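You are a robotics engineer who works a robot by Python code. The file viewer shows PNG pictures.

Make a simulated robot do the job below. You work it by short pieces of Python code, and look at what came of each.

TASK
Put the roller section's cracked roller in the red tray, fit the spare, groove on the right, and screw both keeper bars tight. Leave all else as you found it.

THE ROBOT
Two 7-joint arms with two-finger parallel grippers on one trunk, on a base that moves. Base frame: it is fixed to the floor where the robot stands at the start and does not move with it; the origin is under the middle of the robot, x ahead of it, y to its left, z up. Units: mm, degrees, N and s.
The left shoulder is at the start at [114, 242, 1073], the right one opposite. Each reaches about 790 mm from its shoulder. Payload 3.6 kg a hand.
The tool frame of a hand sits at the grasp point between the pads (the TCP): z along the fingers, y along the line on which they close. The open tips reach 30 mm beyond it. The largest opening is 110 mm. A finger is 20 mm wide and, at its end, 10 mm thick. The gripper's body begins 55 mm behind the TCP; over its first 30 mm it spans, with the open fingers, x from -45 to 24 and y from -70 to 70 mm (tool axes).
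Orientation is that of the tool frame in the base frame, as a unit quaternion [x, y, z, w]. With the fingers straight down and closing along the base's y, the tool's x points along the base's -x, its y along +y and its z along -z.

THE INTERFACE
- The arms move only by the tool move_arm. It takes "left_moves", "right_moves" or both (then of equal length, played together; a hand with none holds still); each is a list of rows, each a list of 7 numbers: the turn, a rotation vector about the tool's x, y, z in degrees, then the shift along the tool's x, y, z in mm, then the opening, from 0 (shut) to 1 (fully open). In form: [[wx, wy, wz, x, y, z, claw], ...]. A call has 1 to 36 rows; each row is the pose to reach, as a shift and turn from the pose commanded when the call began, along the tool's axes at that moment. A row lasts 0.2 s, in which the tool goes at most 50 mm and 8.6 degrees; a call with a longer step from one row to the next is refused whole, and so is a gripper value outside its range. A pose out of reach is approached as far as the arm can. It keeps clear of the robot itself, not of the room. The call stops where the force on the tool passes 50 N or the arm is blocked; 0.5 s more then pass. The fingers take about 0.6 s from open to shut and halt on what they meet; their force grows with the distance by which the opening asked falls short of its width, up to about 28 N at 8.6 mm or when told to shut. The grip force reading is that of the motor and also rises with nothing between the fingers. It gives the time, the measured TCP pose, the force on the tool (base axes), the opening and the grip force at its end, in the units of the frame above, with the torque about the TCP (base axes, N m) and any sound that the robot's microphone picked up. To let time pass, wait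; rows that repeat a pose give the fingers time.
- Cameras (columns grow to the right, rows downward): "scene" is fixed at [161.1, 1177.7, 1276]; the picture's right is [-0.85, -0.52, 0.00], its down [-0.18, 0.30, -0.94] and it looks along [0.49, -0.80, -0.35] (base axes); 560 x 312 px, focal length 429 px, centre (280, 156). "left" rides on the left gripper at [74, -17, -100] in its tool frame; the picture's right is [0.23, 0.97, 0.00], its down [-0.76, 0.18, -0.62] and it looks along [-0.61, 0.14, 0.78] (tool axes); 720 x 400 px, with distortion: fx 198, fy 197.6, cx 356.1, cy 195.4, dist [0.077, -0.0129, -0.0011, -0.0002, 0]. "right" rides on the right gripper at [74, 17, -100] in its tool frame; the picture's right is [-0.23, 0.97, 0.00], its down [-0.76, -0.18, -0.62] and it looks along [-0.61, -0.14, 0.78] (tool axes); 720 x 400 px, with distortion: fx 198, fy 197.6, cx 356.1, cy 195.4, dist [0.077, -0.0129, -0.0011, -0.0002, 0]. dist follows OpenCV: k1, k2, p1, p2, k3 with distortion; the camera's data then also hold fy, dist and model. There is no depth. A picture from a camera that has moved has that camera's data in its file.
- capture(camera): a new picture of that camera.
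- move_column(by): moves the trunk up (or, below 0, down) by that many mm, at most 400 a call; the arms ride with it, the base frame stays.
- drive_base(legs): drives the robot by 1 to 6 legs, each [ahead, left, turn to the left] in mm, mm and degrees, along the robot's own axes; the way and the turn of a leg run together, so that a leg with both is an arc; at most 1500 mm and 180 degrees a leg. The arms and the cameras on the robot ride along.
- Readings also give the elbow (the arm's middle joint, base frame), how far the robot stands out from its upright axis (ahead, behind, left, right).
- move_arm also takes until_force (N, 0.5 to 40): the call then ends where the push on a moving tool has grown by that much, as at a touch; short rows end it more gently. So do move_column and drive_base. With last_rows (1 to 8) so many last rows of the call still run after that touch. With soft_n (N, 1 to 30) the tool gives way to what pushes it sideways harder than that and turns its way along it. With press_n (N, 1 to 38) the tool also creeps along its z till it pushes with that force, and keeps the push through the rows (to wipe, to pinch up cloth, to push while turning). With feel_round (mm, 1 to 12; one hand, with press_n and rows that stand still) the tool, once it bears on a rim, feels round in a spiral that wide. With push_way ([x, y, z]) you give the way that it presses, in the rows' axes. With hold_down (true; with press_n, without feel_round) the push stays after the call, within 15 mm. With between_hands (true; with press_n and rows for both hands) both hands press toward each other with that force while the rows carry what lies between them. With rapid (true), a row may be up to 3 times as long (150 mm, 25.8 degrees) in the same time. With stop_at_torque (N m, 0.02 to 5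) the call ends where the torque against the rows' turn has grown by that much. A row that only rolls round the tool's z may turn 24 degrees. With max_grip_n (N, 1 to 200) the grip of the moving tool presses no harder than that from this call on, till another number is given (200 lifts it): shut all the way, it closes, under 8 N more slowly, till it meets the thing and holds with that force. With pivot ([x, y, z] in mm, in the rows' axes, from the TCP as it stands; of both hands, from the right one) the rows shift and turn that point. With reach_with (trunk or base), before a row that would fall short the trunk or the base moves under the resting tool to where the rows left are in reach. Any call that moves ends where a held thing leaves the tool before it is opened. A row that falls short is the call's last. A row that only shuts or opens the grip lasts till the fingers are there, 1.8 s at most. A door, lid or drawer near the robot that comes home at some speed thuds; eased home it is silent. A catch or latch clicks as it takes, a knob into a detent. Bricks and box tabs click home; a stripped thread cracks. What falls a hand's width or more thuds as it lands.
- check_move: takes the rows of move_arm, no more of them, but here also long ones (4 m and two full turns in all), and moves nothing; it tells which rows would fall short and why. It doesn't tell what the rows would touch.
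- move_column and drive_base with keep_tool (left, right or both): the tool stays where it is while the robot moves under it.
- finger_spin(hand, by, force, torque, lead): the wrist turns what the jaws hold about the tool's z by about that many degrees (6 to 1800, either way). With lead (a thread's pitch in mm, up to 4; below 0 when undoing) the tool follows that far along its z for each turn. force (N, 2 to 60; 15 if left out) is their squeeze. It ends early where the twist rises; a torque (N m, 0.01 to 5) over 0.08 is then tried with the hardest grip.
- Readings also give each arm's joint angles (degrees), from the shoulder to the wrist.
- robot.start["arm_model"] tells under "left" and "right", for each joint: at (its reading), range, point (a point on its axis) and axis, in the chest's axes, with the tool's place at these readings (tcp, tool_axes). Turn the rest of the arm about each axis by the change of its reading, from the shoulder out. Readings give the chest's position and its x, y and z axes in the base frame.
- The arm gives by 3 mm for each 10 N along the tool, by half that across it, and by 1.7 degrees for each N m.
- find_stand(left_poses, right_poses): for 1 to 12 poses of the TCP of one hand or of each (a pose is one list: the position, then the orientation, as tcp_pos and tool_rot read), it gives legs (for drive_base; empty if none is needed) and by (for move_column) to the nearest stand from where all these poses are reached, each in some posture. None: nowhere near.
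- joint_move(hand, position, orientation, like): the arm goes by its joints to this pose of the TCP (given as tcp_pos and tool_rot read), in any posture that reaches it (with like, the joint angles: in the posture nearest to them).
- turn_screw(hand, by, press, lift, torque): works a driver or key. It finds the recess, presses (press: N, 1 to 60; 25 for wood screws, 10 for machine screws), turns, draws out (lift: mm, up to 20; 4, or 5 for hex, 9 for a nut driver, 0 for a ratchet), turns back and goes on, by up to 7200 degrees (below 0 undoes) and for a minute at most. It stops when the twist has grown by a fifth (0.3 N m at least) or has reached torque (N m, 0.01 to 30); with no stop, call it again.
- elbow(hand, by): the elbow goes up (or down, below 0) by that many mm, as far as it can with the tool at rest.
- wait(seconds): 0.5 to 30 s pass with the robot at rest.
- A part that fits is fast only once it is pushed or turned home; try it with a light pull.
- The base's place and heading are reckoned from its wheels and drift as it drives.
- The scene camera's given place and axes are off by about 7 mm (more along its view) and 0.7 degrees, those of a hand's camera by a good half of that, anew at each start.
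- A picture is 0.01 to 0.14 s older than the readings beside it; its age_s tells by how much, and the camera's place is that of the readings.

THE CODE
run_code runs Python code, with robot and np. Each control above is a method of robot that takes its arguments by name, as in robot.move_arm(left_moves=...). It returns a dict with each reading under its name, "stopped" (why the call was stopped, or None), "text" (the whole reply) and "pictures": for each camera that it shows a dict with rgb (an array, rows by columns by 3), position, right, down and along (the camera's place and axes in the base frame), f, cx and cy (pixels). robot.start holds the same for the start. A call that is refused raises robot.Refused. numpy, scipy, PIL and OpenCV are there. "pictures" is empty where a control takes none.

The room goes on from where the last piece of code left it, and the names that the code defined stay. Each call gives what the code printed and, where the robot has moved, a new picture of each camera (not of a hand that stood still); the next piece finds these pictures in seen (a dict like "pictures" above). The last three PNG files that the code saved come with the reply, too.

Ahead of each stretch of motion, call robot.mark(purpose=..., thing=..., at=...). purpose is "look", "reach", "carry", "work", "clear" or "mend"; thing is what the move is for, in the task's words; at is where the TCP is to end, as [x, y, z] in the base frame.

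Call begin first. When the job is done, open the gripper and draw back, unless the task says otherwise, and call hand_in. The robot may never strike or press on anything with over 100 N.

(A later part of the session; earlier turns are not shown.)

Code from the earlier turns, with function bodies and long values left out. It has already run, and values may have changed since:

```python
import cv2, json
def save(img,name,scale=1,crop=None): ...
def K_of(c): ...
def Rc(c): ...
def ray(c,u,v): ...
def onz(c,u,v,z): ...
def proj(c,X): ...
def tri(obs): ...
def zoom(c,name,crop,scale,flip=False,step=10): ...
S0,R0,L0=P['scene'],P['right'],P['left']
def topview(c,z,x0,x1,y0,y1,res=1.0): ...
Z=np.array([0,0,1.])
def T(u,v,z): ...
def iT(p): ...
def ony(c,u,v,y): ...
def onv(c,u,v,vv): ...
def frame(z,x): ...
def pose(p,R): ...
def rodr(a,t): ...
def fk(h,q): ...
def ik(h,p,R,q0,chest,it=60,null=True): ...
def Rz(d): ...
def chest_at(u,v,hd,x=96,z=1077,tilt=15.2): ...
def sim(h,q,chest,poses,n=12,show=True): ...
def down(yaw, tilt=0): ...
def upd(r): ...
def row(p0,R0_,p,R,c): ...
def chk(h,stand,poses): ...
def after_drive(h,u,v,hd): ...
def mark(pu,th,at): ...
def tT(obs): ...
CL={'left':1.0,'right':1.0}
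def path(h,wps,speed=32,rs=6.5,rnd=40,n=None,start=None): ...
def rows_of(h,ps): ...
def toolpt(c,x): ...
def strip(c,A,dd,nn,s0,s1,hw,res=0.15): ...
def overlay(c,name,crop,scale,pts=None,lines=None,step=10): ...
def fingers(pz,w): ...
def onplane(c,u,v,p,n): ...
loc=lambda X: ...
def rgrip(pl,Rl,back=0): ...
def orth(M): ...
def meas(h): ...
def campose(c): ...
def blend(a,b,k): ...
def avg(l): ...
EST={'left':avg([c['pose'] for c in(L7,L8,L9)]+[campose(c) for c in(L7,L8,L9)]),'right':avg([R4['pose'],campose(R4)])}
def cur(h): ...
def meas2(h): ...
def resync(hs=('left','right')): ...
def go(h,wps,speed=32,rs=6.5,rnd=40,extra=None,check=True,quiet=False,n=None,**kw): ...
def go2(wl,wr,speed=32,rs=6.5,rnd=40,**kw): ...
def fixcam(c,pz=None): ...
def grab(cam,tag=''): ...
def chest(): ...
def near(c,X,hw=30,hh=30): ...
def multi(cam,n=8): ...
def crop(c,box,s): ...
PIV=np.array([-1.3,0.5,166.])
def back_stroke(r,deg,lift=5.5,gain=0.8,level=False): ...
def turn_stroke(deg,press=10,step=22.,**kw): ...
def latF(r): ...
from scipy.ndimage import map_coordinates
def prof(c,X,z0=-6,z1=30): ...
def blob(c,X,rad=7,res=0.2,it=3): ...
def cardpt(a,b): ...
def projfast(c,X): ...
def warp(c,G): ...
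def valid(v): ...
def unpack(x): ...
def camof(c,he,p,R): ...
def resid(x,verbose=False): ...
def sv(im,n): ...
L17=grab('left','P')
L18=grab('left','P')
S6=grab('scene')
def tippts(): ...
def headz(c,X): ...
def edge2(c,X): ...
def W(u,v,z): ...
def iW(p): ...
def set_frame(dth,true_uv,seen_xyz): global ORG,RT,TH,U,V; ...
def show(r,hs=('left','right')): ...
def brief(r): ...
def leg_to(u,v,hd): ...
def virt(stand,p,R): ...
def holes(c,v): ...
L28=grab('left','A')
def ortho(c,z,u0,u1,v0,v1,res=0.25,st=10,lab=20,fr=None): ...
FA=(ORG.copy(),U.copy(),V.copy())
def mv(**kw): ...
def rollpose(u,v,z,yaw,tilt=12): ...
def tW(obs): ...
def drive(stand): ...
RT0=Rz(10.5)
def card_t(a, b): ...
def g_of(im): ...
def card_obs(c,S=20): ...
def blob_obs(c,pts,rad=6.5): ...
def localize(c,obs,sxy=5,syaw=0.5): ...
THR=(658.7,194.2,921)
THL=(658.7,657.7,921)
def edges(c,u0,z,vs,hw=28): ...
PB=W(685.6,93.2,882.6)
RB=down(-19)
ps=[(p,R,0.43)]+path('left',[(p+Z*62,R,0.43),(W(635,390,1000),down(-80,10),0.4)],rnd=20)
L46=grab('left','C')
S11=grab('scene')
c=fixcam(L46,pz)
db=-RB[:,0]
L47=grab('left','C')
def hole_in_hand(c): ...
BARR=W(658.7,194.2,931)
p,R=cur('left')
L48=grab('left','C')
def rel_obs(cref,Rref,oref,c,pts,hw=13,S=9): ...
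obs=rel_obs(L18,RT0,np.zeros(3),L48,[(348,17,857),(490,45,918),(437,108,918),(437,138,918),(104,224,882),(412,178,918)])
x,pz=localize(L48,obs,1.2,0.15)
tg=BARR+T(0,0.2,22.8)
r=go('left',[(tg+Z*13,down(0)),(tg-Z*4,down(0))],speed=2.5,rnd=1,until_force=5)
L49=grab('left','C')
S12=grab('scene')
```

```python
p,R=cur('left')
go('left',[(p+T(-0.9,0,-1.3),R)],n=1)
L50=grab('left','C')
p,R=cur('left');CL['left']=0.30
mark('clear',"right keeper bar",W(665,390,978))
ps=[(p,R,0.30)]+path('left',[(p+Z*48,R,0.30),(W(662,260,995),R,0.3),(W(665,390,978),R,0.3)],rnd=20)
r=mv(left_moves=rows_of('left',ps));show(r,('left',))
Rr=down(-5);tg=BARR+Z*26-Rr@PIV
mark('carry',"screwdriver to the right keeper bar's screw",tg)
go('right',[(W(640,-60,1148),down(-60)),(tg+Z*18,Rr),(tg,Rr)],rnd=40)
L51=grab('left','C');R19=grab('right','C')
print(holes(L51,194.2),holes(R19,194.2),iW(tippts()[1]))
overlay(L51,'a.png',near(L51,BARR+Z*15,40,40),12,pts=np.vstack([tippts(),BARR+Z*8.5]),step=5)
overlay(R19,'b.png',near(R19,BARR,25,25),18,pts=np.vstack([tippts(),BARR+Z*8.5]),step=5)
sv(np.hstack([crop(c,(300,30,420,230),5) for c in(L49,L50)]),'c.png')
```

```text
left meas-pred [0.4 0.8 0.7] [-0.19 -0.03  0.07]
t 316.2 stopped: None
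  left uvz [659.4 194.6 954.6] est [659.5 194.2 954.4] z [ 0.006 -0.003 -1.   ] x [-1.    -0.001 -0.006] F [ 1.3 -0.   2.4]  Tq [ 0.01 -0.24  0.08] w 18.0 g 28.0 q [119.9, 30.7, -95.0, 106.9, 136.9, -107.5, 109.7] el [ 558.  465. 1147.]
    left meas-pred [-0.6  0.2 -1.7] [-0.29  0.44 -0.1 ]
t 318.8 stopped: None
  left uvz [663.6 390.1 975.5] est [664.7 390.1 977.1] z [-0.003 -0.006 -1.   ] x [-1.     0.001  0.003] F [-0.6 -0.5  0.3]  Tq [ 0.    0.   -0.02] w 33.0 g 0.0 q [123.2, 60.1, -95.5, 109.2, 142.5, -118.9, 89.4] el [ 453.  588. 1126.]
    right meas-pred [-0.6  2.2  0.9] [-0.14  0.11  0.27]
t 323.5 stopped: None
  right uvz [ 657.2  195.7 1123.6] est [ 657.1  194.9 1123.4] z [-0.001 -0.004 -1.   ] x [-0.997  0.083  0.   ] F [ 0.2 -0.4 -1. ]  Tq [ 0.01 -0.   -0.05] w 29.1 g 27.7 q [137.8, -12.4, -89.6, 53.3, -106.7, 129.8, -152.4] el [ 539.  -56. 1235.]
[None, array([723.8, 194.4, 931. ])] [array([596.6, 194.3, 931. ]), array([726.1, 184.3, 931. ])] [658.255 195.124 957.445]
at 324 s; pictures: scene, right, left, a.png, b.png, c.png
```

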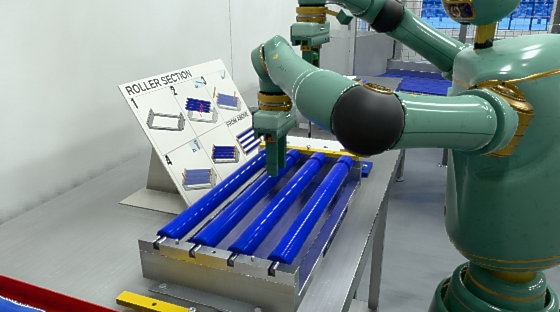

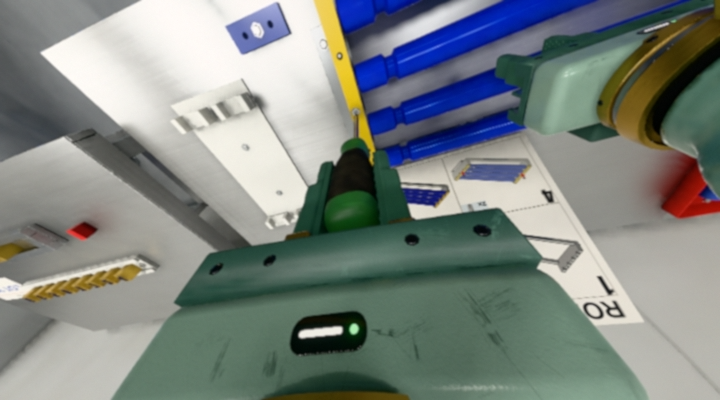

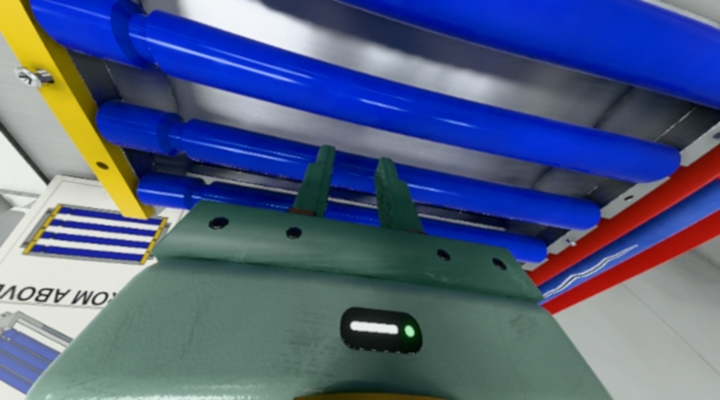

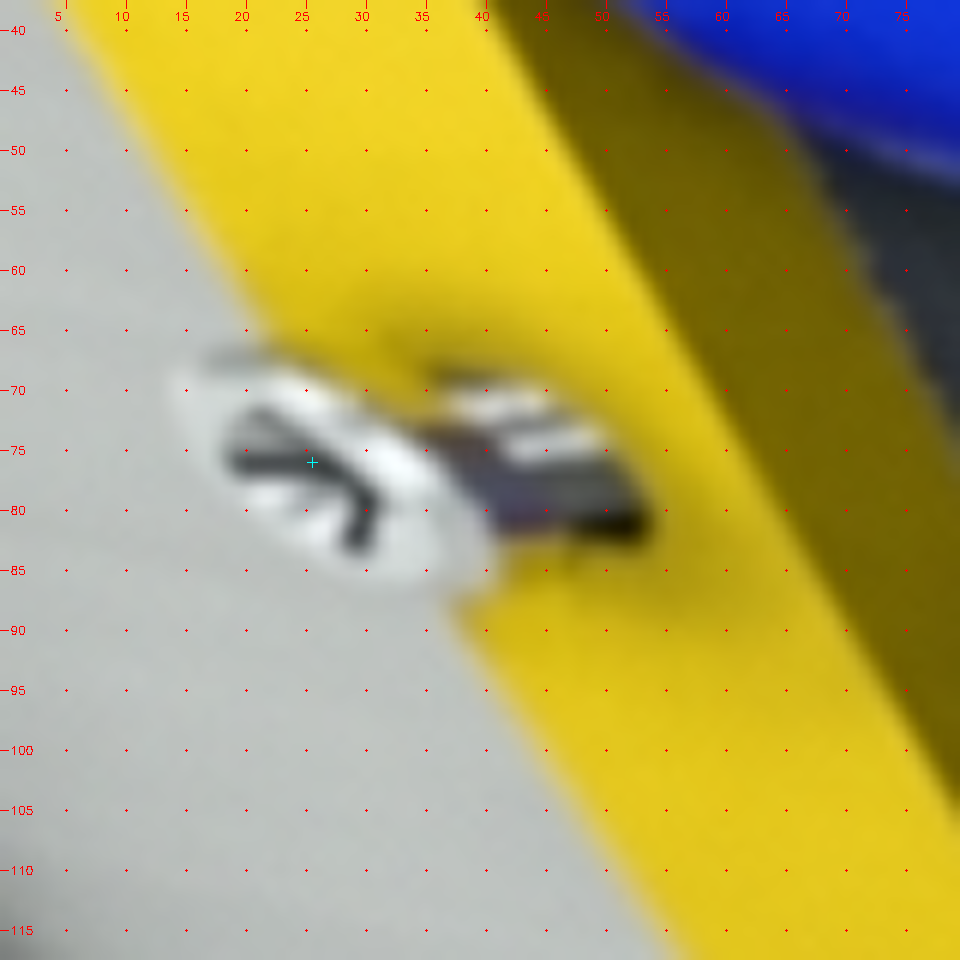

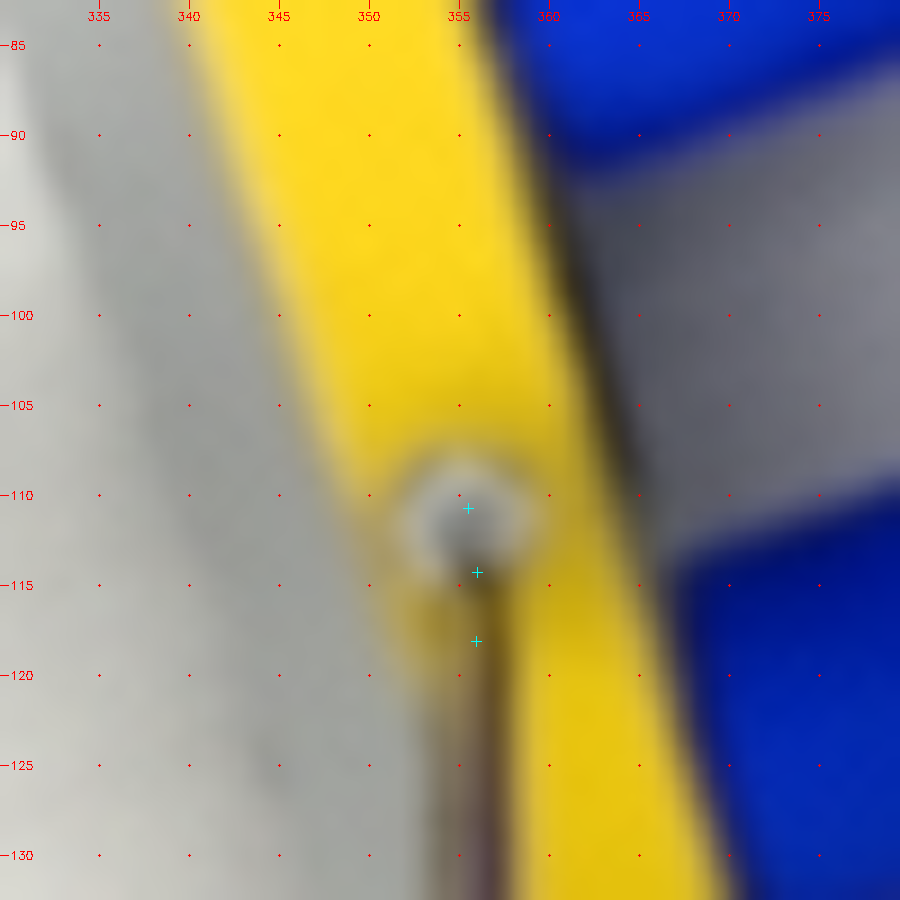

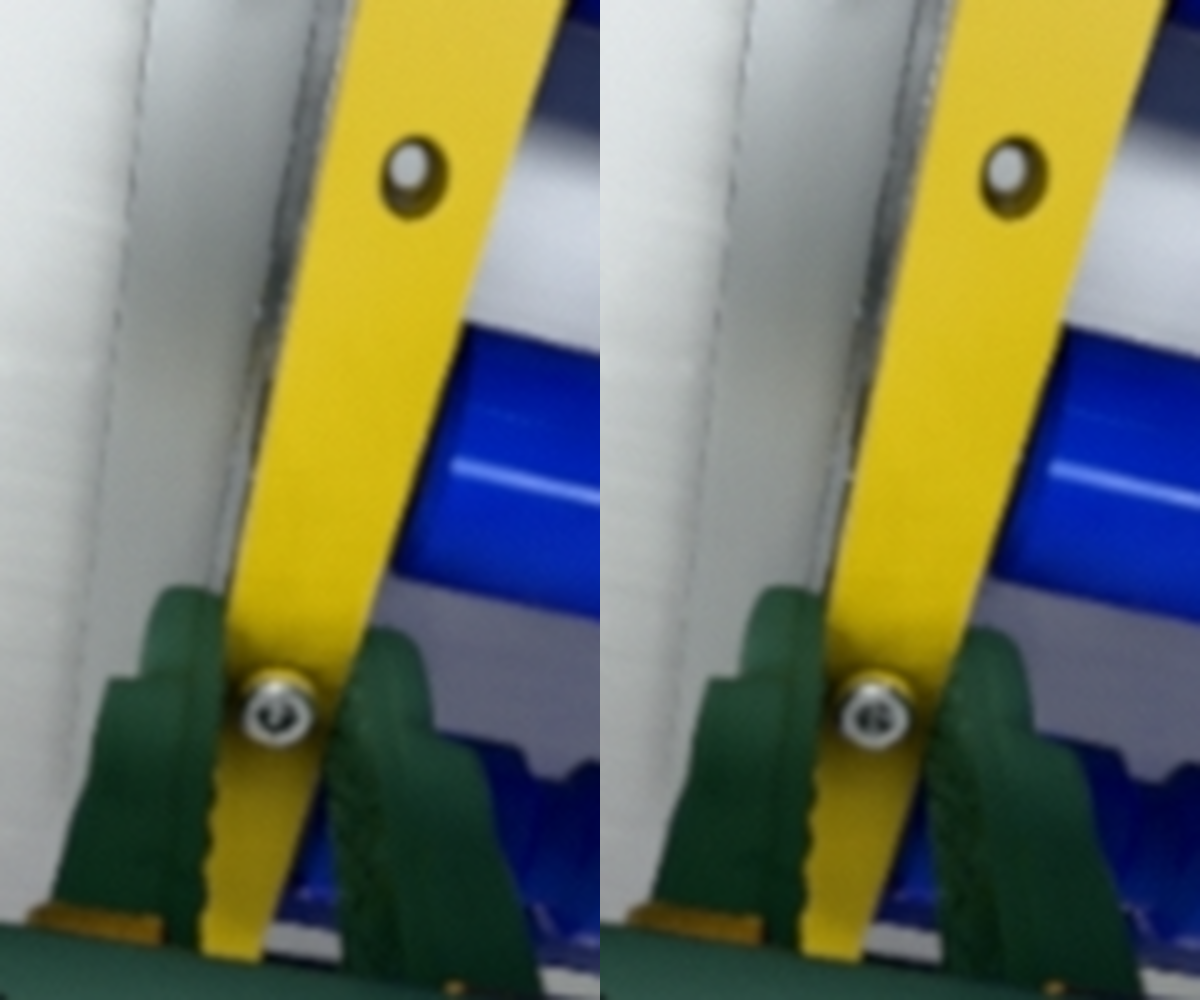

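```python
tg=W(659.4,194.0,941.5)-Rr@PIV
mark('work',"right keeper bar's screw",tg-Z*9)
go('right',[(tg+Z*6,Rr),(tg,Rr)],speed=7,rnd=3)
L52=grab('left','C');R20=grab('right','C')
sv(np.hstack([crop(L52,(0,50,70,110),10),crop(R20,(331,85,381,145),10)]),'a.png')
```

```text
right meas-pred [-0.   1.   0.7] [-0.18  0.13  0.19]
t 324.7 stopped: None
  right uvz [ 658.   194.7 1108.9] est [ 658.   194.1 1107.8] z [-0.001 -0.004 -1.   ] x [-0.997  0.083  0.   ] F [-0.2 -0.3 -0.8]  Tq [-0.02  0.   -0.04] w 29.1 g 28.0 q [135.7, -11.3, -89.2, 56.4, -107.1, 127.5, -149.5] el [ 541.  -59. 1224.]
at 325 s; pictures: scene, right, a.png
```

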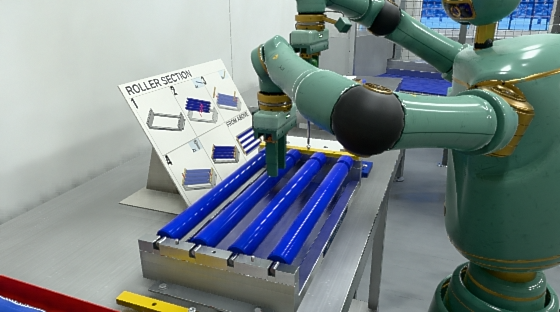

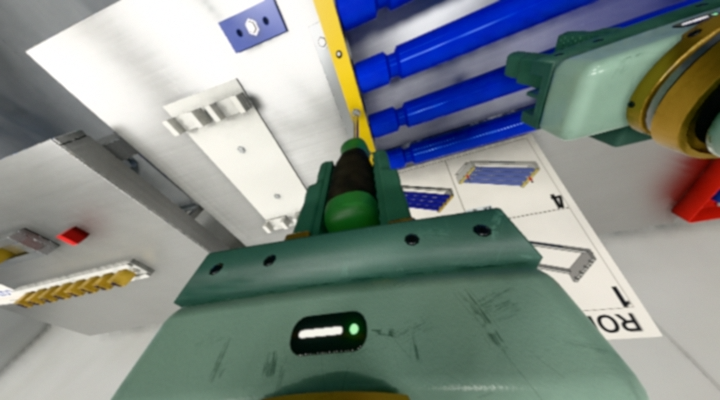

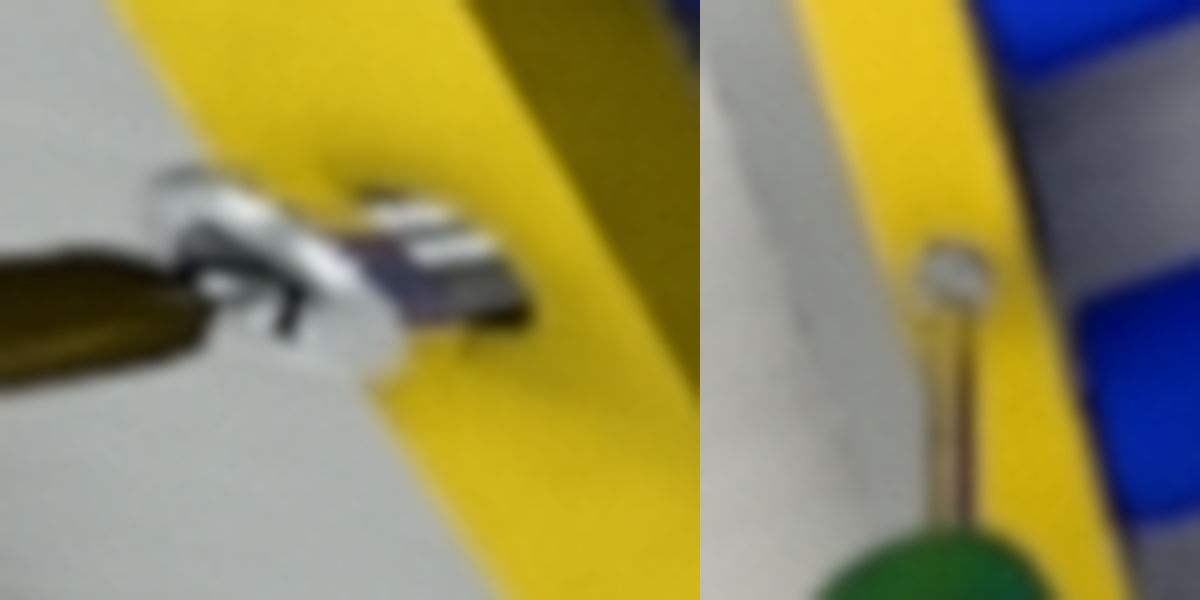

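```python
a=[0,0,0]+list(np.arange(8,100,8.))+list(np.linspace(110,280,9))
r=mv(right_moves=[[0,0,float(x),0.5,0,2.0,0] for x in a],pivot=list(PIV),press_n=7,stop_at_torque=0.25);brief(r)
ims=[L52,grab('left','C')]
if not r['stopped']:
    r=back_stroke(r,-270,gain=0.5);brief(r)
    r=turn_stroke(270,press=9,stop_at_torque=0.25);brief(r);ims.append(grab('left','C'))
sv(np.hstack([crop(c,(0,50,70,110),7) for c in ims]),'a.png')
```

```text
330.0 None tip [658.4 194.  936.4] z [ 0.006  0.002 -1.   ] f(uvz) [0.1 0.4 2.8] Mz 0.02 q7 123.0 w 29.1 []
333.5 None tip [659.4 195.1 935.9] z [ 0.002  0.003 -1.   ] f(uvz) [ 0.7 -0.4  1.6] Mz -0.0 q7 -135.5 w 29.1 []
337.0 None tip [659.  194.4 935. ] z [ 0.006  0.007 -1.   ] f(uvz) [0.4 0.2 7.9] Mz -0.04 q7 132.7 w 29.1 []
at 337 s; pictures: scene, right, a.png
```

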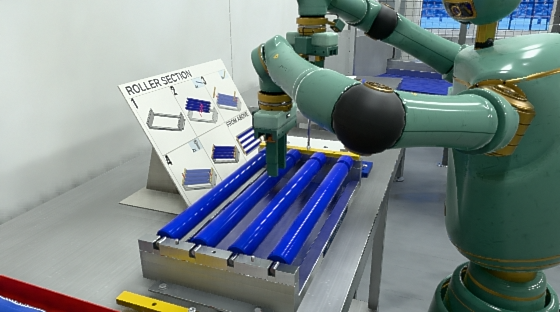

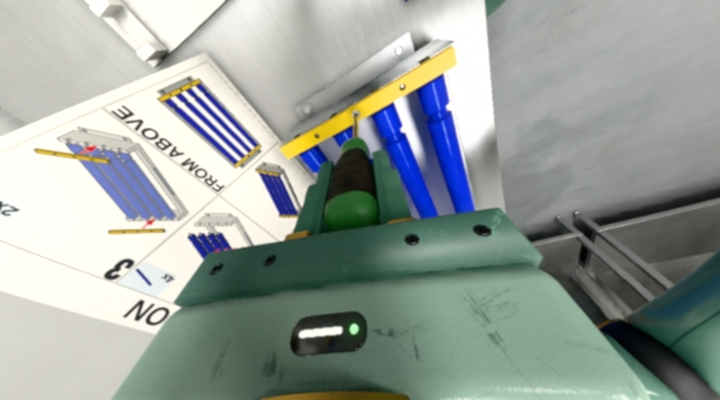

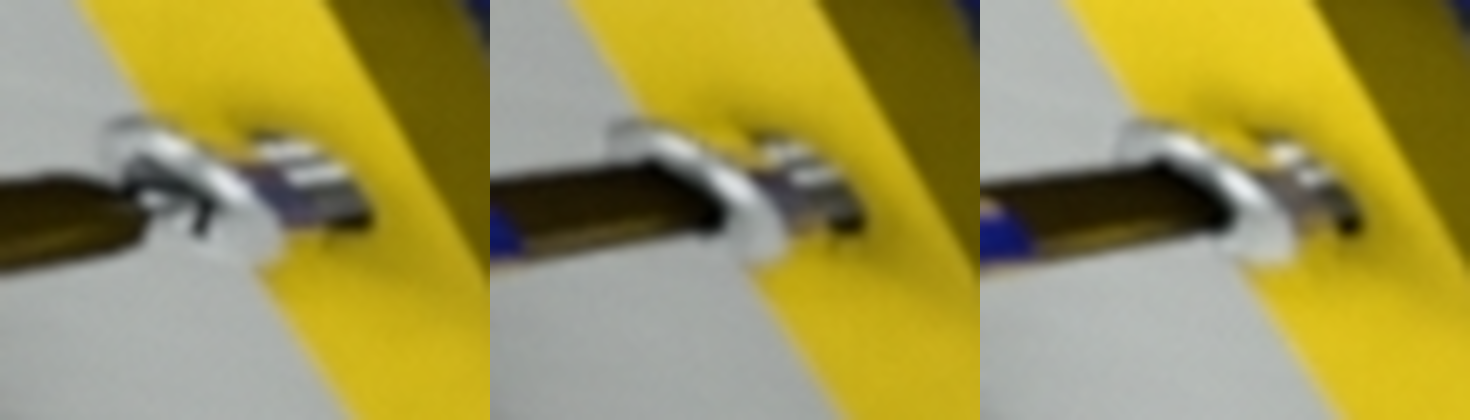

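```python
ims=ims[-1:]
for i in range(2):
    r=back_stroke(r,-270,gain=0.5);brief(r)
    r=turn_stroke(270,press=9,stop_at_torque=0.2);brief(r);ims.append(grab('left','C'))
    if r['stopped']: break
sv(np.hstack([crop(c,(0,50,70,110),7) for c in ims]),'a.png')
print(proj(L52,[BARR+Z*k for k in(0,1,4,8.5)]))
```

```text
340.3 None tip [657.5 193.8 935.4] z [-0.     0.002 -1.   ] f(uvz) [ 0.4 -0.3  1.5] Mz 0.03 q7 -135.4 w 29.1 []
343.8 None tip [658.  193.7 935. ] z [ 0.007 -0.001 -1.   ] f(uvz) [ 0.2 -0.6  7.4] Mz 0.02 q7 134.1 w 29.1 []
347.1 None tip [658.8 194.5 935. ] z [ 0.004  0.005 -1.   ] f(uvz) [0.1 0.5 1.1] Mz -0.02 q7 -134.7 w 29.1 []
350.6 None tip [658.5 193.9 934. ] z [ 0.005  0.001 -1.   ] f(uvz) [0.3 0.2 9. ] Mz -0.02 q7 134.7 w 29.1 []
[[42.359 73.384]
 [40.404 73.652]
 [34.408 74.484]
 [25.042 75.816]]
at 351 s; pictures: scene, a.png
```

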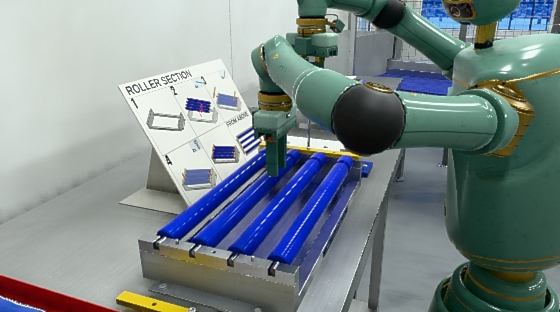

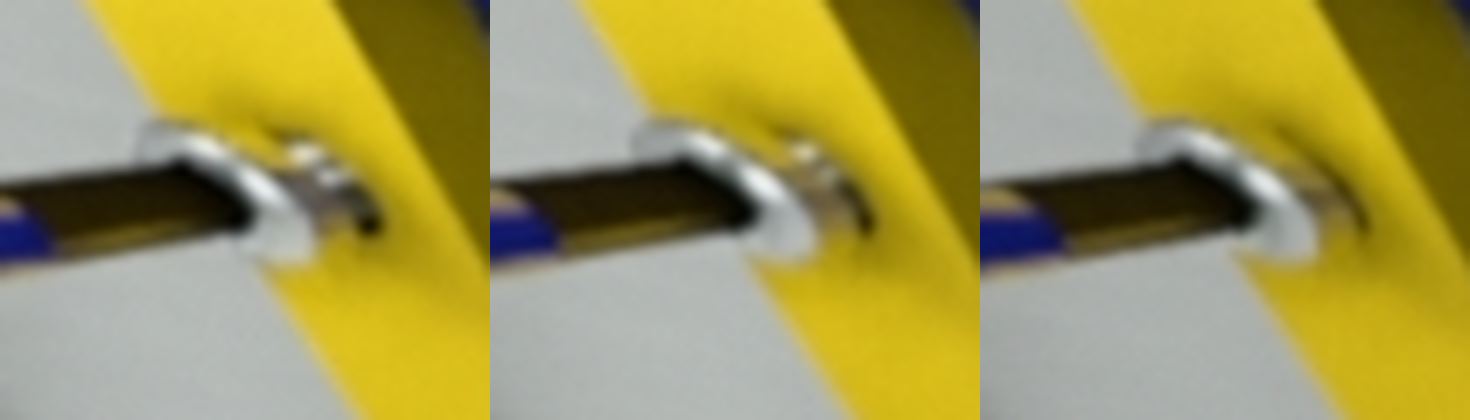

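```python
def slow_stroke(deg,press,tq,n=36):
    return mv(right_moves=[[0,0,float(x),0,0,0,0] for x in np.linspace(0,deg,n+1)[1:]],pivot=list(PIV),press_n=press,stop_at_torque=tq)
ims=ims[-1:]
for i in range(4):
    r=back_stroke(r,-270,gain=0.5);brief(r)
    r=turn_stroke(270,press=10,stop_at_torque=0.2) if i==0 else slow_stroke(270,14,0.2)
    brief(r);ims.append(grab('left','C'))
    if r['stopped']: break
sv(np.hstack([crop(c,(10,55,65,100),6) for c in ims]),'a.png');print(r['text'])
```

```text
353.9 None tip [659.3 194.5 934.3] z [ 0.003  0.003 -1.   ] f(uvz) [ 0.   0.7 -1. ] Mz -0.01 q7 -134.9 w 29.1 []
357.4 None tip [657.8 194.2 933.4] z [ 0.004  0.004 -1.   ] f(uvz) [ 0.  -0.  11.5] Mz -0.02 q7 134.8 w 29.1 []
360.8 None tip [659.2 193.8 933.3] z [ 0.004 -0.002 -1.   ] f(uvz) [0.9 0.2 1.2] Mz 0.03 q7 -135.1 w 29.1 []
368.4 None tip [659.2 194.4 932.7] z [ 0.002  0.003 -1.   ] f(uvz) [ 0.2 -0.3 14.5] Mz -0.01 q7 134.9 w 29.1 []
371.7 None tip [658.7 193.9 932. ] z [ 0.003  0.001 -1.   ] f(uvz) [ 0.6 -0.3  3.8] Mz -0.0 q7 -134.5 w 29.1 []
377.7 stopped in row 27 (right hand): the torque grew by the amount asked; the commanded pose is now the measured one tip [657.8 194.1 931.3] z [-0.     0.005 -1.   ] f(uvz) [-0.  -0.1 -1.1] Mz -0.02 q7 58.0 w 29.1 []
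time: 377.7
left_tcp_pos: [584.6, 504.5, 975.3]
left_tool_rot: [-0.086, 0.996, -0.002, -0.001]
left_wrist_force: [0.4, -0.3, 0.6]
left_torque: [0.0, -0.05, 0.0]
left_grip_width: 33.0
left_grasp_force: 0.1
left_joint angles: [123.1, 60.1, -95.0, 109.2, 142.8, -119.4, 89.9]
left_elbow: [345.6, 662.9, 1126.0]
right_tcp_pos: [614.5, 309.1, 1096.9]
right_tool_rot: [0.986, -0.164, -0.001, -0.002]
right_wrist_force: [0.6, -0.7, -1.1]
right_torque: [-0.01, 0.0, 0.02]
right_grip_width: 29.1
right_grasp_force: 27.6
right_joint angles: [142.2, -11.0, -102.0, 58.7, -87.4, 114.9, 58.0]
right_elbow: [531.8, 32.8, 1248.4]
right joints allow a turn about the tool's z of: [110.0, -230.0]
trunk travel left (down, up): [-191.0, 572.0]
robot x, y, heading: [149.1, 120.4, 9.9]
stands out: [571.0, 319.0, 566.0, 304.0]
chest position: [243.3, 140.3, 1078.1]
chest axes: [[0.9503, 0.1683, -0.262], [-0.1744, 0.9847, -0.0001], [0.258, 0.0458, 0.9651]]
stopped in row 27 (right hand): the torque grew by the amount asked; the commanded pose is now the measured one
at 378 s; pictures: scene, right, a.png
```

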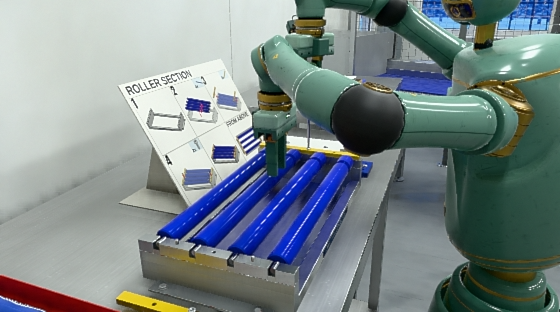

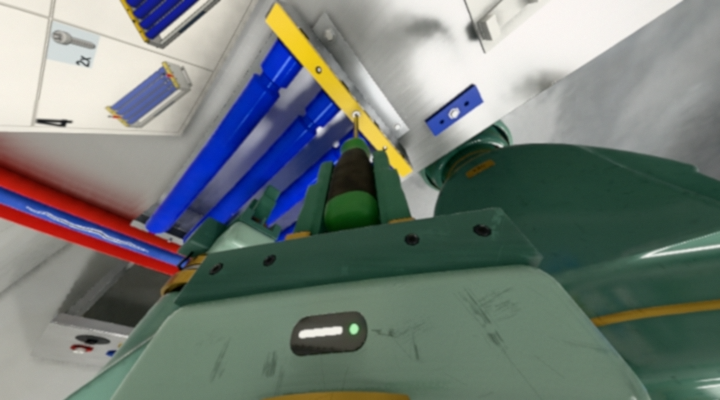

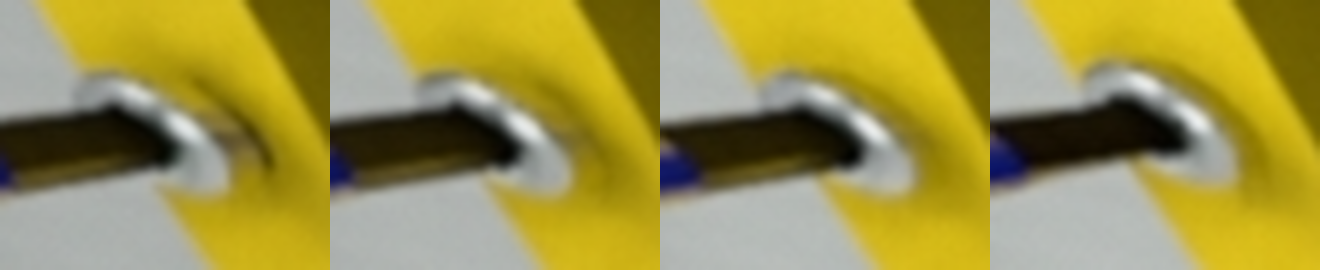

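```python
def nudge(deg,press=20,pre=0,tq=0.6):
    a=[0]*pre+list(np.linspace(0,deg,4)[1:])
    return mv(right_moves=[[0,0,float(x),0,0,0,0] for x in a],pivot=list(PIV),press_n=press,stop_at_torque=tq)
for i in range(4):
    r=nudge(5,pre=4 if i==0 else 0);brief(r)
    if r['stopped'] or abs(latF(r)[1][2])>0.55: break
ims.append(grab('left','C'));R21=grab('right','C')
sv(np.hstack([crop(c,(10,55,65,100),8) for c in ims[-2:]]+[crop(c,(315,110,405,230),3) for c in(R20,R21)]),'a.png')
```

```text
379.5 None tip [658.3 193.3 932.2] z [ 0.003  0.005 -1.   ] f(uvz) [ 0.1 -0.6 19.9] Mz -0.26 q7 62.6 w 29.1 []
380.6 None tip [658.7 194.  931.8] z [ 0.007  0.012 -1.   ] f(uvz) [-0.1 -0.7 20.1] Mz -0.33 q7 68.1 w 29.1 []
381.7 None tip [658.6 193.7 931.5] z [ 0.007  0.011 -1.   ] f(uvz) [ 0.2 -0.2 18.8] Mz -0.38 q7 73.2 w 29.1 []
382.6 None tip [659.  193.8 931.9] z [ 0.002  0.011 -1.   ] f(uvz) [ 0.1 -0.5 19.7] Mz -0.45 q7 77.3 w 29.1 []
at 383 s; pictures: scene, right, a.png
```

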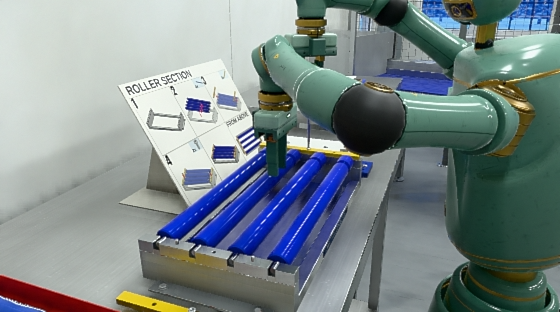

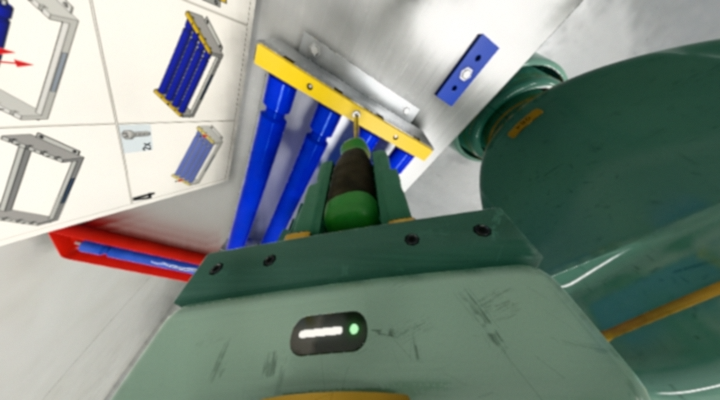

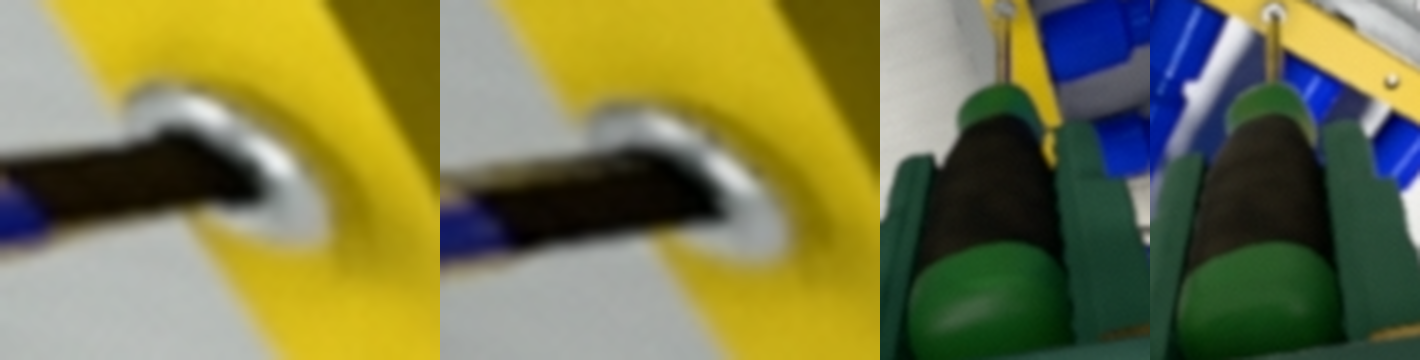

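```python
for i in range(4):
    r=nudge(9,press=24);brief(r)
    if r['stopped'] or abs(latF(r)[1][2])>0.78 or r['right_grip_width']>30.5: break
ims.append(grab('left','C'));R22=grab('right','C')
sv(np.hstack([crop(c,(10,55,65,100),8) for c in ims[-2:]]+[crop(c,(315,110,405,230),3) for c in(R21,R22)]),'a.png');print(r['text'][-400:])
```

```text
383.6 None tip [658.6 193.8 931.6] z [ 0.006  0.009 -1.   ] f(uvz) [ 0.2 -0.5 24. ] Mz -0.54 q7 86.4 w 29.0 []
384.7 None tip [658.2 194.  931.7] z [ 0.01   0.008 -1.   ] f(uvz) [ 0.4 -0.9 22. ] Mz -0.66 q7 95.7 w 29.0 []
385.6 None tip [657.8 194.1 931.1] z [ 0.002  0.011 -1.   ] f(uvz) [-0.2 -0.2 23.7] Mz -0.8 q7 103.8 w 29.2 []
10.3, -102.2, 59.7, -86.7, 113.7, 103.8]
right_elbow: [531.6, 30.5, 1248.8]
right joints allow a turn about the tool's z of: [60.0, -280.0]
trunk travel left (down, up): [-191.0, 572.0]
robot x, y, heading: [149.1, 120.4, 10.0]
stands out: [549.0, 319.0, 565.0, 304.0]
chest position: [242.5, 140.3, 1078.2]
chest axes: [[0.9507, 0.1685, -0.2603], [-0.1745, 0.9847, 0.0002], [0.2563, 0.0453, 0.9655]]
at 386 s; pictures: scene, right, a.png
```

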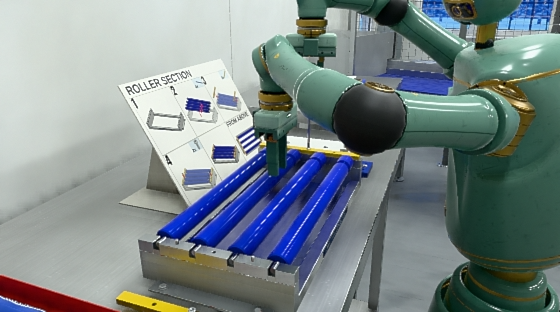

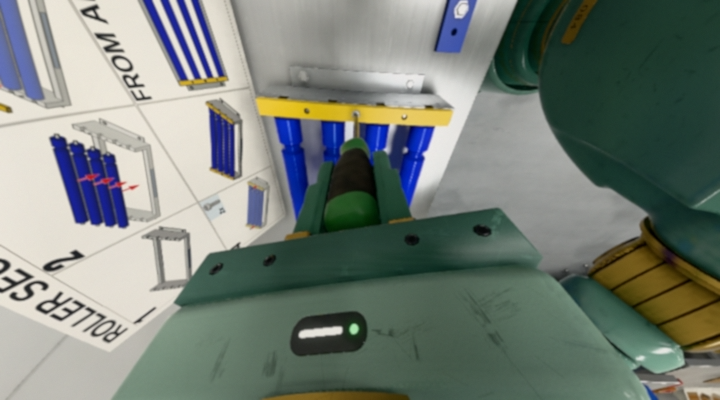

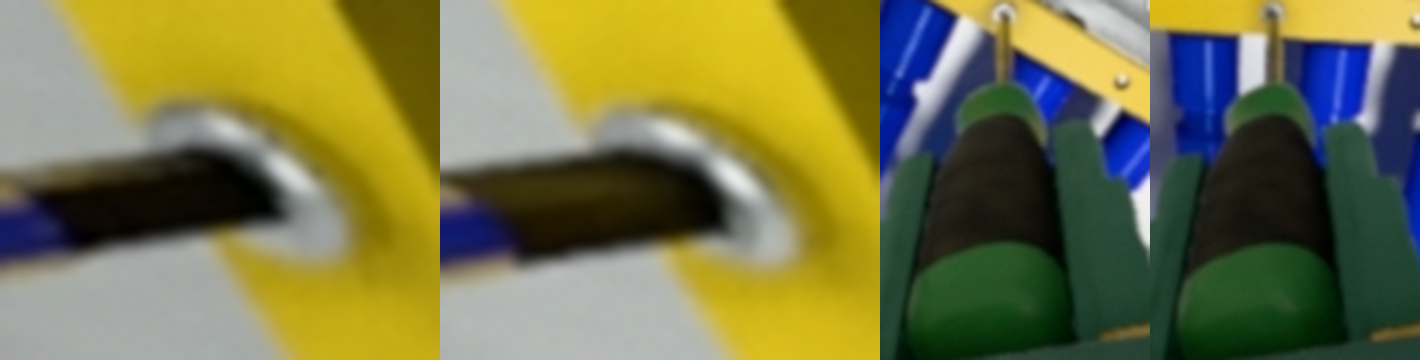

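```python
def lift_out(up=40):
    rows=[[0,0,-1.2,0,0,-2,0],[0,0,-1.8,0,0,-7,0],[0,0,-1.8,0,0,-14,0],[0,0,-1.8,0,0,-28,0],[0,0,-1.8,0,0,-7-up,0]]
    r=mv(right_moves=rows,pivot=list(PIV));resync();show(r,('right',));return r
A=(172,565,0)
pl,Rl=virt(A,W(659,724,990),down(0));pr,Rr=virt(A,W(655,410,1142),down(-60))
mark('clear',"right keeper bar's screw",pr)
lift_out()
L53=grab('left','C');R23=grab('right','C');sv(crop(L53,(0,30,130,230),5),'a.png')
mark('reach',"left keeper bar",W(659,724,882))
go2([(pl,Rl,0.29)],[(pr*0.5+cur('right')[0]*0.5,down(-160)),(pr,Rr)],rs=7.8)
r=drive(A)
L54=grab('left','A2');R24=grab('right','A2')
x,pz=localize(R24,card_obs(R24))
x2,pz2=localize(L54,card_obs(L54)+blob_obs(L54,[THL]))
```

```text
t 387.1 stopped: None
  right uvz [ 660.9  192.3 1134.1] est [ 660.4  192.2 1134.5] z [-0.003  0.005 -1.   ] x [ 0.281 -0.96  -0.006] F [-0.4 -0.1 -0.2]  Tq [-0.01  0.02 -0.02] w 29.0 g 28.3 q [146.2, -13.5, -103.9, 50.9, -86.3, 121.6, 94.8] el [ 514.  -51. 1266.]
NOT RUN: right hand would fall short: row 25, 26, 27 (row 25: joint 6, 7 at its end (1 is at the shoulder); short by 2.0 mm and 75.0 degrees; another posture of the arm reaches the last pose; with reach_with the robot looks for a place from which the rows are in reach)
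Traceback (most recent call last):
  File "code70", line 11, in <module>
    go2([(pl,Rl,0.29)],[(pr*0.5+cur('right')[0]*0.5,down(-160)),(pr,Rr)],rs=7.8)
    ~~~^^^^^^^^^^^^^^^^^^^^^^^^^^^^^^^^^^^^^^^^^^^^^^^^^^^^^^^^^^^^^^^^^^^^^^^^^
  File "code24", line 48, in go2
    if 'every row is in reach' not in t: print('NOT RUN:',t); raise RuntimeError('reach')
                                                              ^^^^^^^^^^^^^^^^^^^^^^^^^^^
RuntimeError: reach
at 387 s; pictures: scene, right, a.png
```

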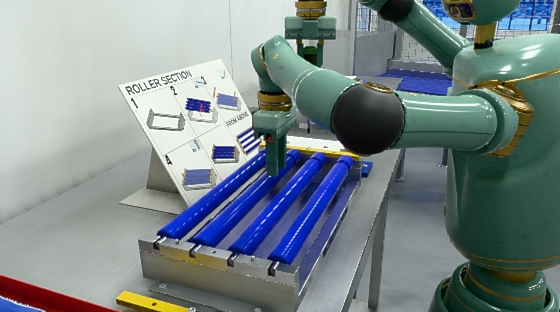

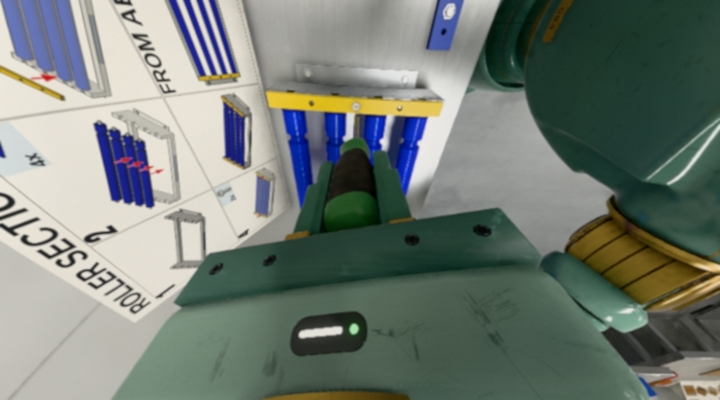

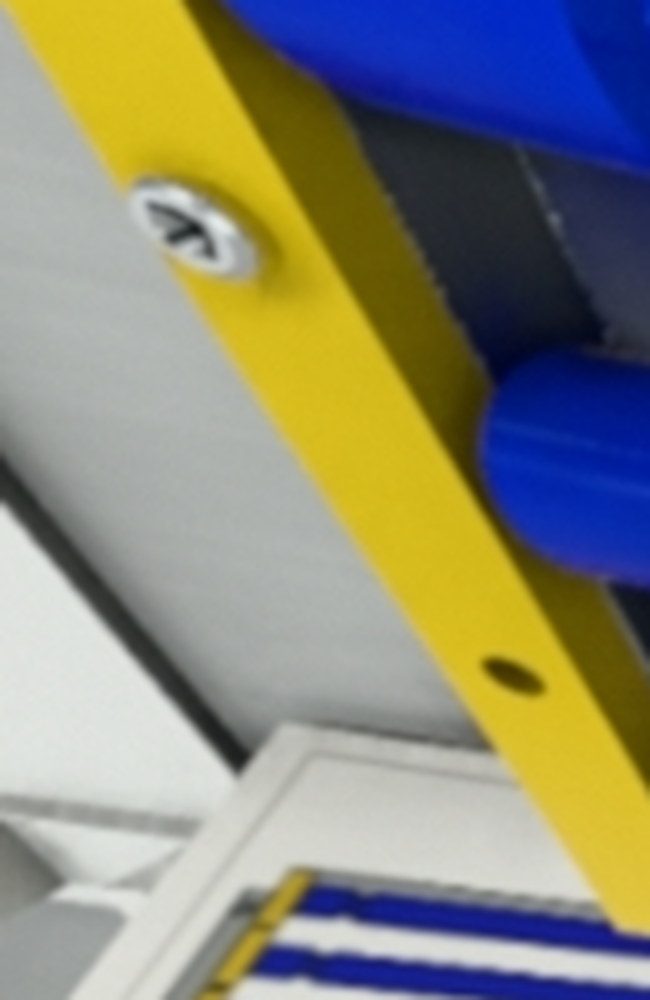

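```python
for yaw,uu,vv,zz in((-60,655,410,1130),(-100,655,410,1135),(-130,655,410,1135),(-60,610,420,1135),(-100,610,420,1135)):
    pr,Rr=virt(A,W(uu,vv,zz),down(yaw))
    ps=path('right',[(pr*0.5+cur('right')[0]*0.5,down((-254+yaw)/2)),(pr,Rr)],rs=7.8)
    print(yaw,uu,vv,zz,robot.check_move(right_moves=rows_of('right',ps))['text'])
```

```text
-60 655 410 1130 right hand would fall short: row 25, 26, 27 (row 25: joint 6, 7 at its end (1 is at the shoulder); short by 2.0 mm and 76.0 degrees; another posture of the arm reaches the last pose; with reach_with the robot looks for a place from which the rows are in reach)
-100 655 410 1135 every row is in reach
-130 655 410 1135 every row is in reach
-60 610 420 1135 right hand would fall short: row 25, 26, 27 (row 25: joint 6, 7 at its end (1 is at the shoulder); short by 2.0 mm and 85.0 degrees; another posture of the arm reaches the last pose; with reach_with the robot looks for a place from which the rows are in reach)
-100 610 420 1135 every row is in reach
at 387 s; pictures: scene
```

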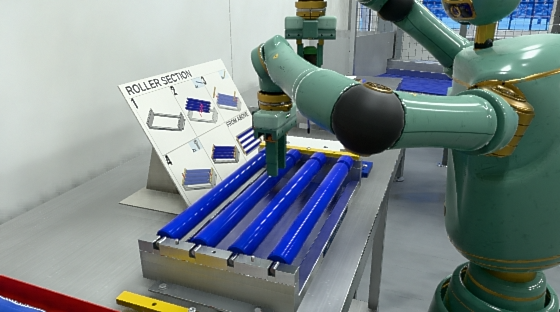

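```python
def rows_of(h,ps):
    p0,R0_=cur(h);out=[];prev=np.zeros(3)
    for p,R,c in ps:
        w=row(p0,R0_,p,R,c);v=np.array(w[:3]);n=np.linalg.norm(v)
        if n>90:
            alt=v/n*(n-360)
            if np.linalg.norm(alt-prev)<np.linalg.norm(v-prev): v=alt
        prev=v;out.append(list(map(float,v))+w[3:])
    return out
pr,Rr=virt(A,W(650,410,1138),down(-100))
go2([(pl,Rl,0.29)],[(pr,Rr)],rs=7.8)
r=drive(A)
L54=grab('left','A2');R24=grab('right','A2')
x,pz=localize(R24,card_obs(R24))
x2,pz2=localize(L54,card_obs(L54)+blob_obs(L54,[THL]))
```

```text
left meas-pred [-0.9  1.   0.1] [-0.26  0.12 -0.11]
    right meas-pred [ 0.4 -2.4  0.1] [ 0.14 -0.32  0.14]
t 391.8 stopped: None
  left uvz [653.7 248.  990.2] est [655.  247.6 990.1] z [-0.002 -0.004 -1.   ] x [-1.    -0.001  0.002] F [-0.2 -1.   0. ]  Tq [-0.02  0.    0.02] w 33.0 g 0.2 q [126.1, 39.3, -96.0, 109.5, 144.1, -111.5, 105.7] el [ 525.  509. 1164.]
  right uvz [ 648.   -69.9 1138.2] est [ 647.5  -69.  1138.1] z [ 0.006  0.002 -1.   ] x [0.17  0.985 0.003] F [-0.2  0.1 -1.4]  Tq [ 0.01 -0.01 -0.02] w 29.0 g 28.1 q [152.5, 33.5, -106.9, 95.2, -92.1, 120.5, -62.7] el [ 480. -297. 1271.]
t 394.9 stopped: None
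  left uvz [656.  722.8 991.2] est [655.9 722.3 991. ] z [-0.004 -0.006 -1.   ] x [-1.    -0.001  0.005] F [0.4 0.8 0. ]  Tq [ 0.02  0.02 -0.02] w 33.0 g 0.0 q [126.1, 39.3, -95.9, 109.4, 144.2, -111.5, 105.6] el [ 529.  983. 1165.]
  right uvz [ 648.6  406.1 1137.2] est [ 647.3  405.4 1137.7] z [ 0.004  0.005 -1.   ] x [0.173 0.985 0.006] F [ 0.7 -0.7 -2.3]  Tq [ 0.02 -0.    0.01] w 29.0 g 28.2 q [152.4, 33.4, -106.8, 95.1, -92.0, 120.5, -62.6] el [ 478.  177. 1270.]
[73.4, 595.4, 10.1] [175.306 567.31    0.   ] [539.0, 319.0, 479.0, 464.0]
  n 33 corr [ 2.69  3.51 -1.07 -0.    0.04 -0.15] sd [0.6  0.45 0.55 0.07 0.09 0.08] rms 0.18
   blob (658.7, 657.7, 921) [656.2 653.9 921. ]
  n 5 corr [ 2.71  3.61 -0.41  0.03  0.03 -0.01] sd [0.35 0.26 0.58 0.08 0.09 0.06] rms 0.08
at 395 s; pictures: scene, right, left
```

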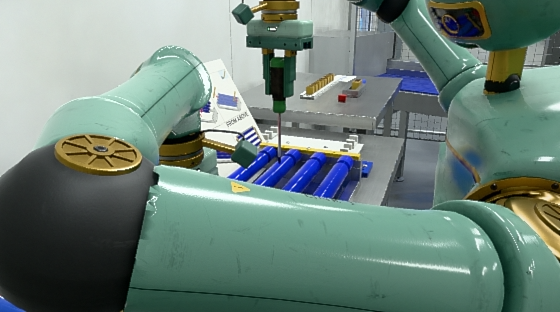

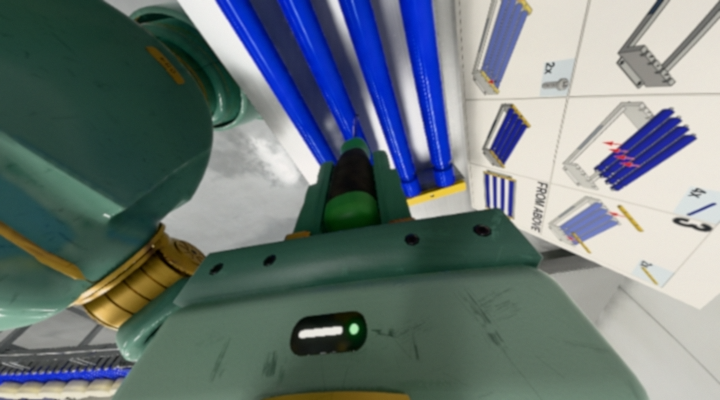

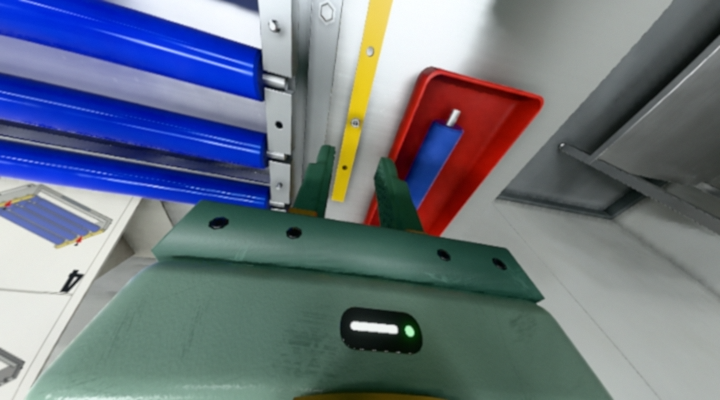

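```python
p=L54['pose'][0];set_frame(0.05,(iW(p)+x2[:3])[:2],p)
hb=[blob(L54,W(u,724,859.5),it=5)[2] for u in(595,723)];print([iW(h) for h in hb])
mid=iW((hb[0]+hb[1])/2);dv=iT(hb[1]-hb[0]);yaw=np.degrees(np.arctan2(dv[1],dv[0]));print(mid,yaw)
PB=W(iW(hb[0])[0]+64,mid[1],882.2);RB=down(yaw)
mark('reach',"left keeper bar",PB)
go('left',[(PB+Z*25,RB,0.29),(PB,RB,0.27)],speed=20,rnd=5,extra=[0,0])
L55=grab('left','A2');print(hole_in_hand(L28),hole_in_hand(L55))
BARL=W(658.7,657.7,931)
mark('carry',"left keeper bar",BARL+Z*22.8)
p,R=cur('left')
go('left',[(p+Z*98,R),(BARL+Z*48,down(0)),(BARL+Z*40,down(0))],speed=24,rnd=22)
L56=grab('left','A2');print(hole_in_hand(L56))
RA=np.array([FA[1],FA[2],Z]).T
obs=rel_obs(L28,RA,FA[0],L56,[(120,251,890),(62,222,915),(78,207,880),(560,213,0)])
print('ref',RA.T@(L28['pose'][0]-FA[0]),RA.T@L28['pose'][1][:,0])
sv(np.vstack([crop(c,(60,0,720,310),2) for c in(L28,L56)]),'a.png')
sv(np.hstack([crop(c,(340,0,440,140),7) for c in(L28,L56)]),'b.png')
```

```text
TH 9.8527402868942 ORG [-4.096  2.053  0.   ]
[array([594.535, 726.201, 859.5  ]), array([722.977, 724.647, 859.5  ])]
[658.756 725.424 859.5  ] -0.6930715523041675
    left meas-pred [-0.8  0.4 -1.4] [ 0.01  0.04 -0.04]
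t 397.3 stopped: None
  left uvz [657.4 726.1 881.8] est [658.1 725.6 881.5] z [ 0.  0. -1.] x [-1.     0.014  0.   ] F [-0.2  0.4 -0.1] ('Fm', array([-0.21, -0.08,  0.09])) Tq [ 0.02 -0.    0.01] w 18.2 g 28.2 q [111.7, 40.0, -98.4, 113.2, 124.5, -101.5, 103.3] el [ 539.  992. 1099.]
[63.858 -0.066 22.8  ] [62.981  0.415 22.8  ]
    left meas-pred [ 1.7 -0.3 -0.4] [-0.04  0.14 -0.2 ]
t 399.6 stopped: None
  left uvz [660.4 657.  971.1] est [659.6 657.5 970.8] z [-0.004 -0.002 -1.   ] x [-1.     0.004  0.004] F [ 0.5 -0.3 -1.1]  Tq [-0.02  0.    0.01] w 17.8 g 28.0 q [123.6, 27.7, -96.3, 105.1, 140.4, -106.8, 109.9] el [ 564.  931. 1164.]
[62.721 -0.455 22.799]
    (120, 251) [908. 371. 890.] 0.99 [1.5 0.5]
    (62, 222) [820. 373. 915.] 1.0 [3. 0.]
    (78, 207) [835. 349. 880.] 0.99 [1.8 0.8]
    (560, 213) [1251. 2288.    0.] 1.0 [ 4.5 -0.3]
ref [659.45  657.194 975.46 ] [-1.    -0.002  0.002]
at 400 s; pictures: scene, left, a.png, b.png
```

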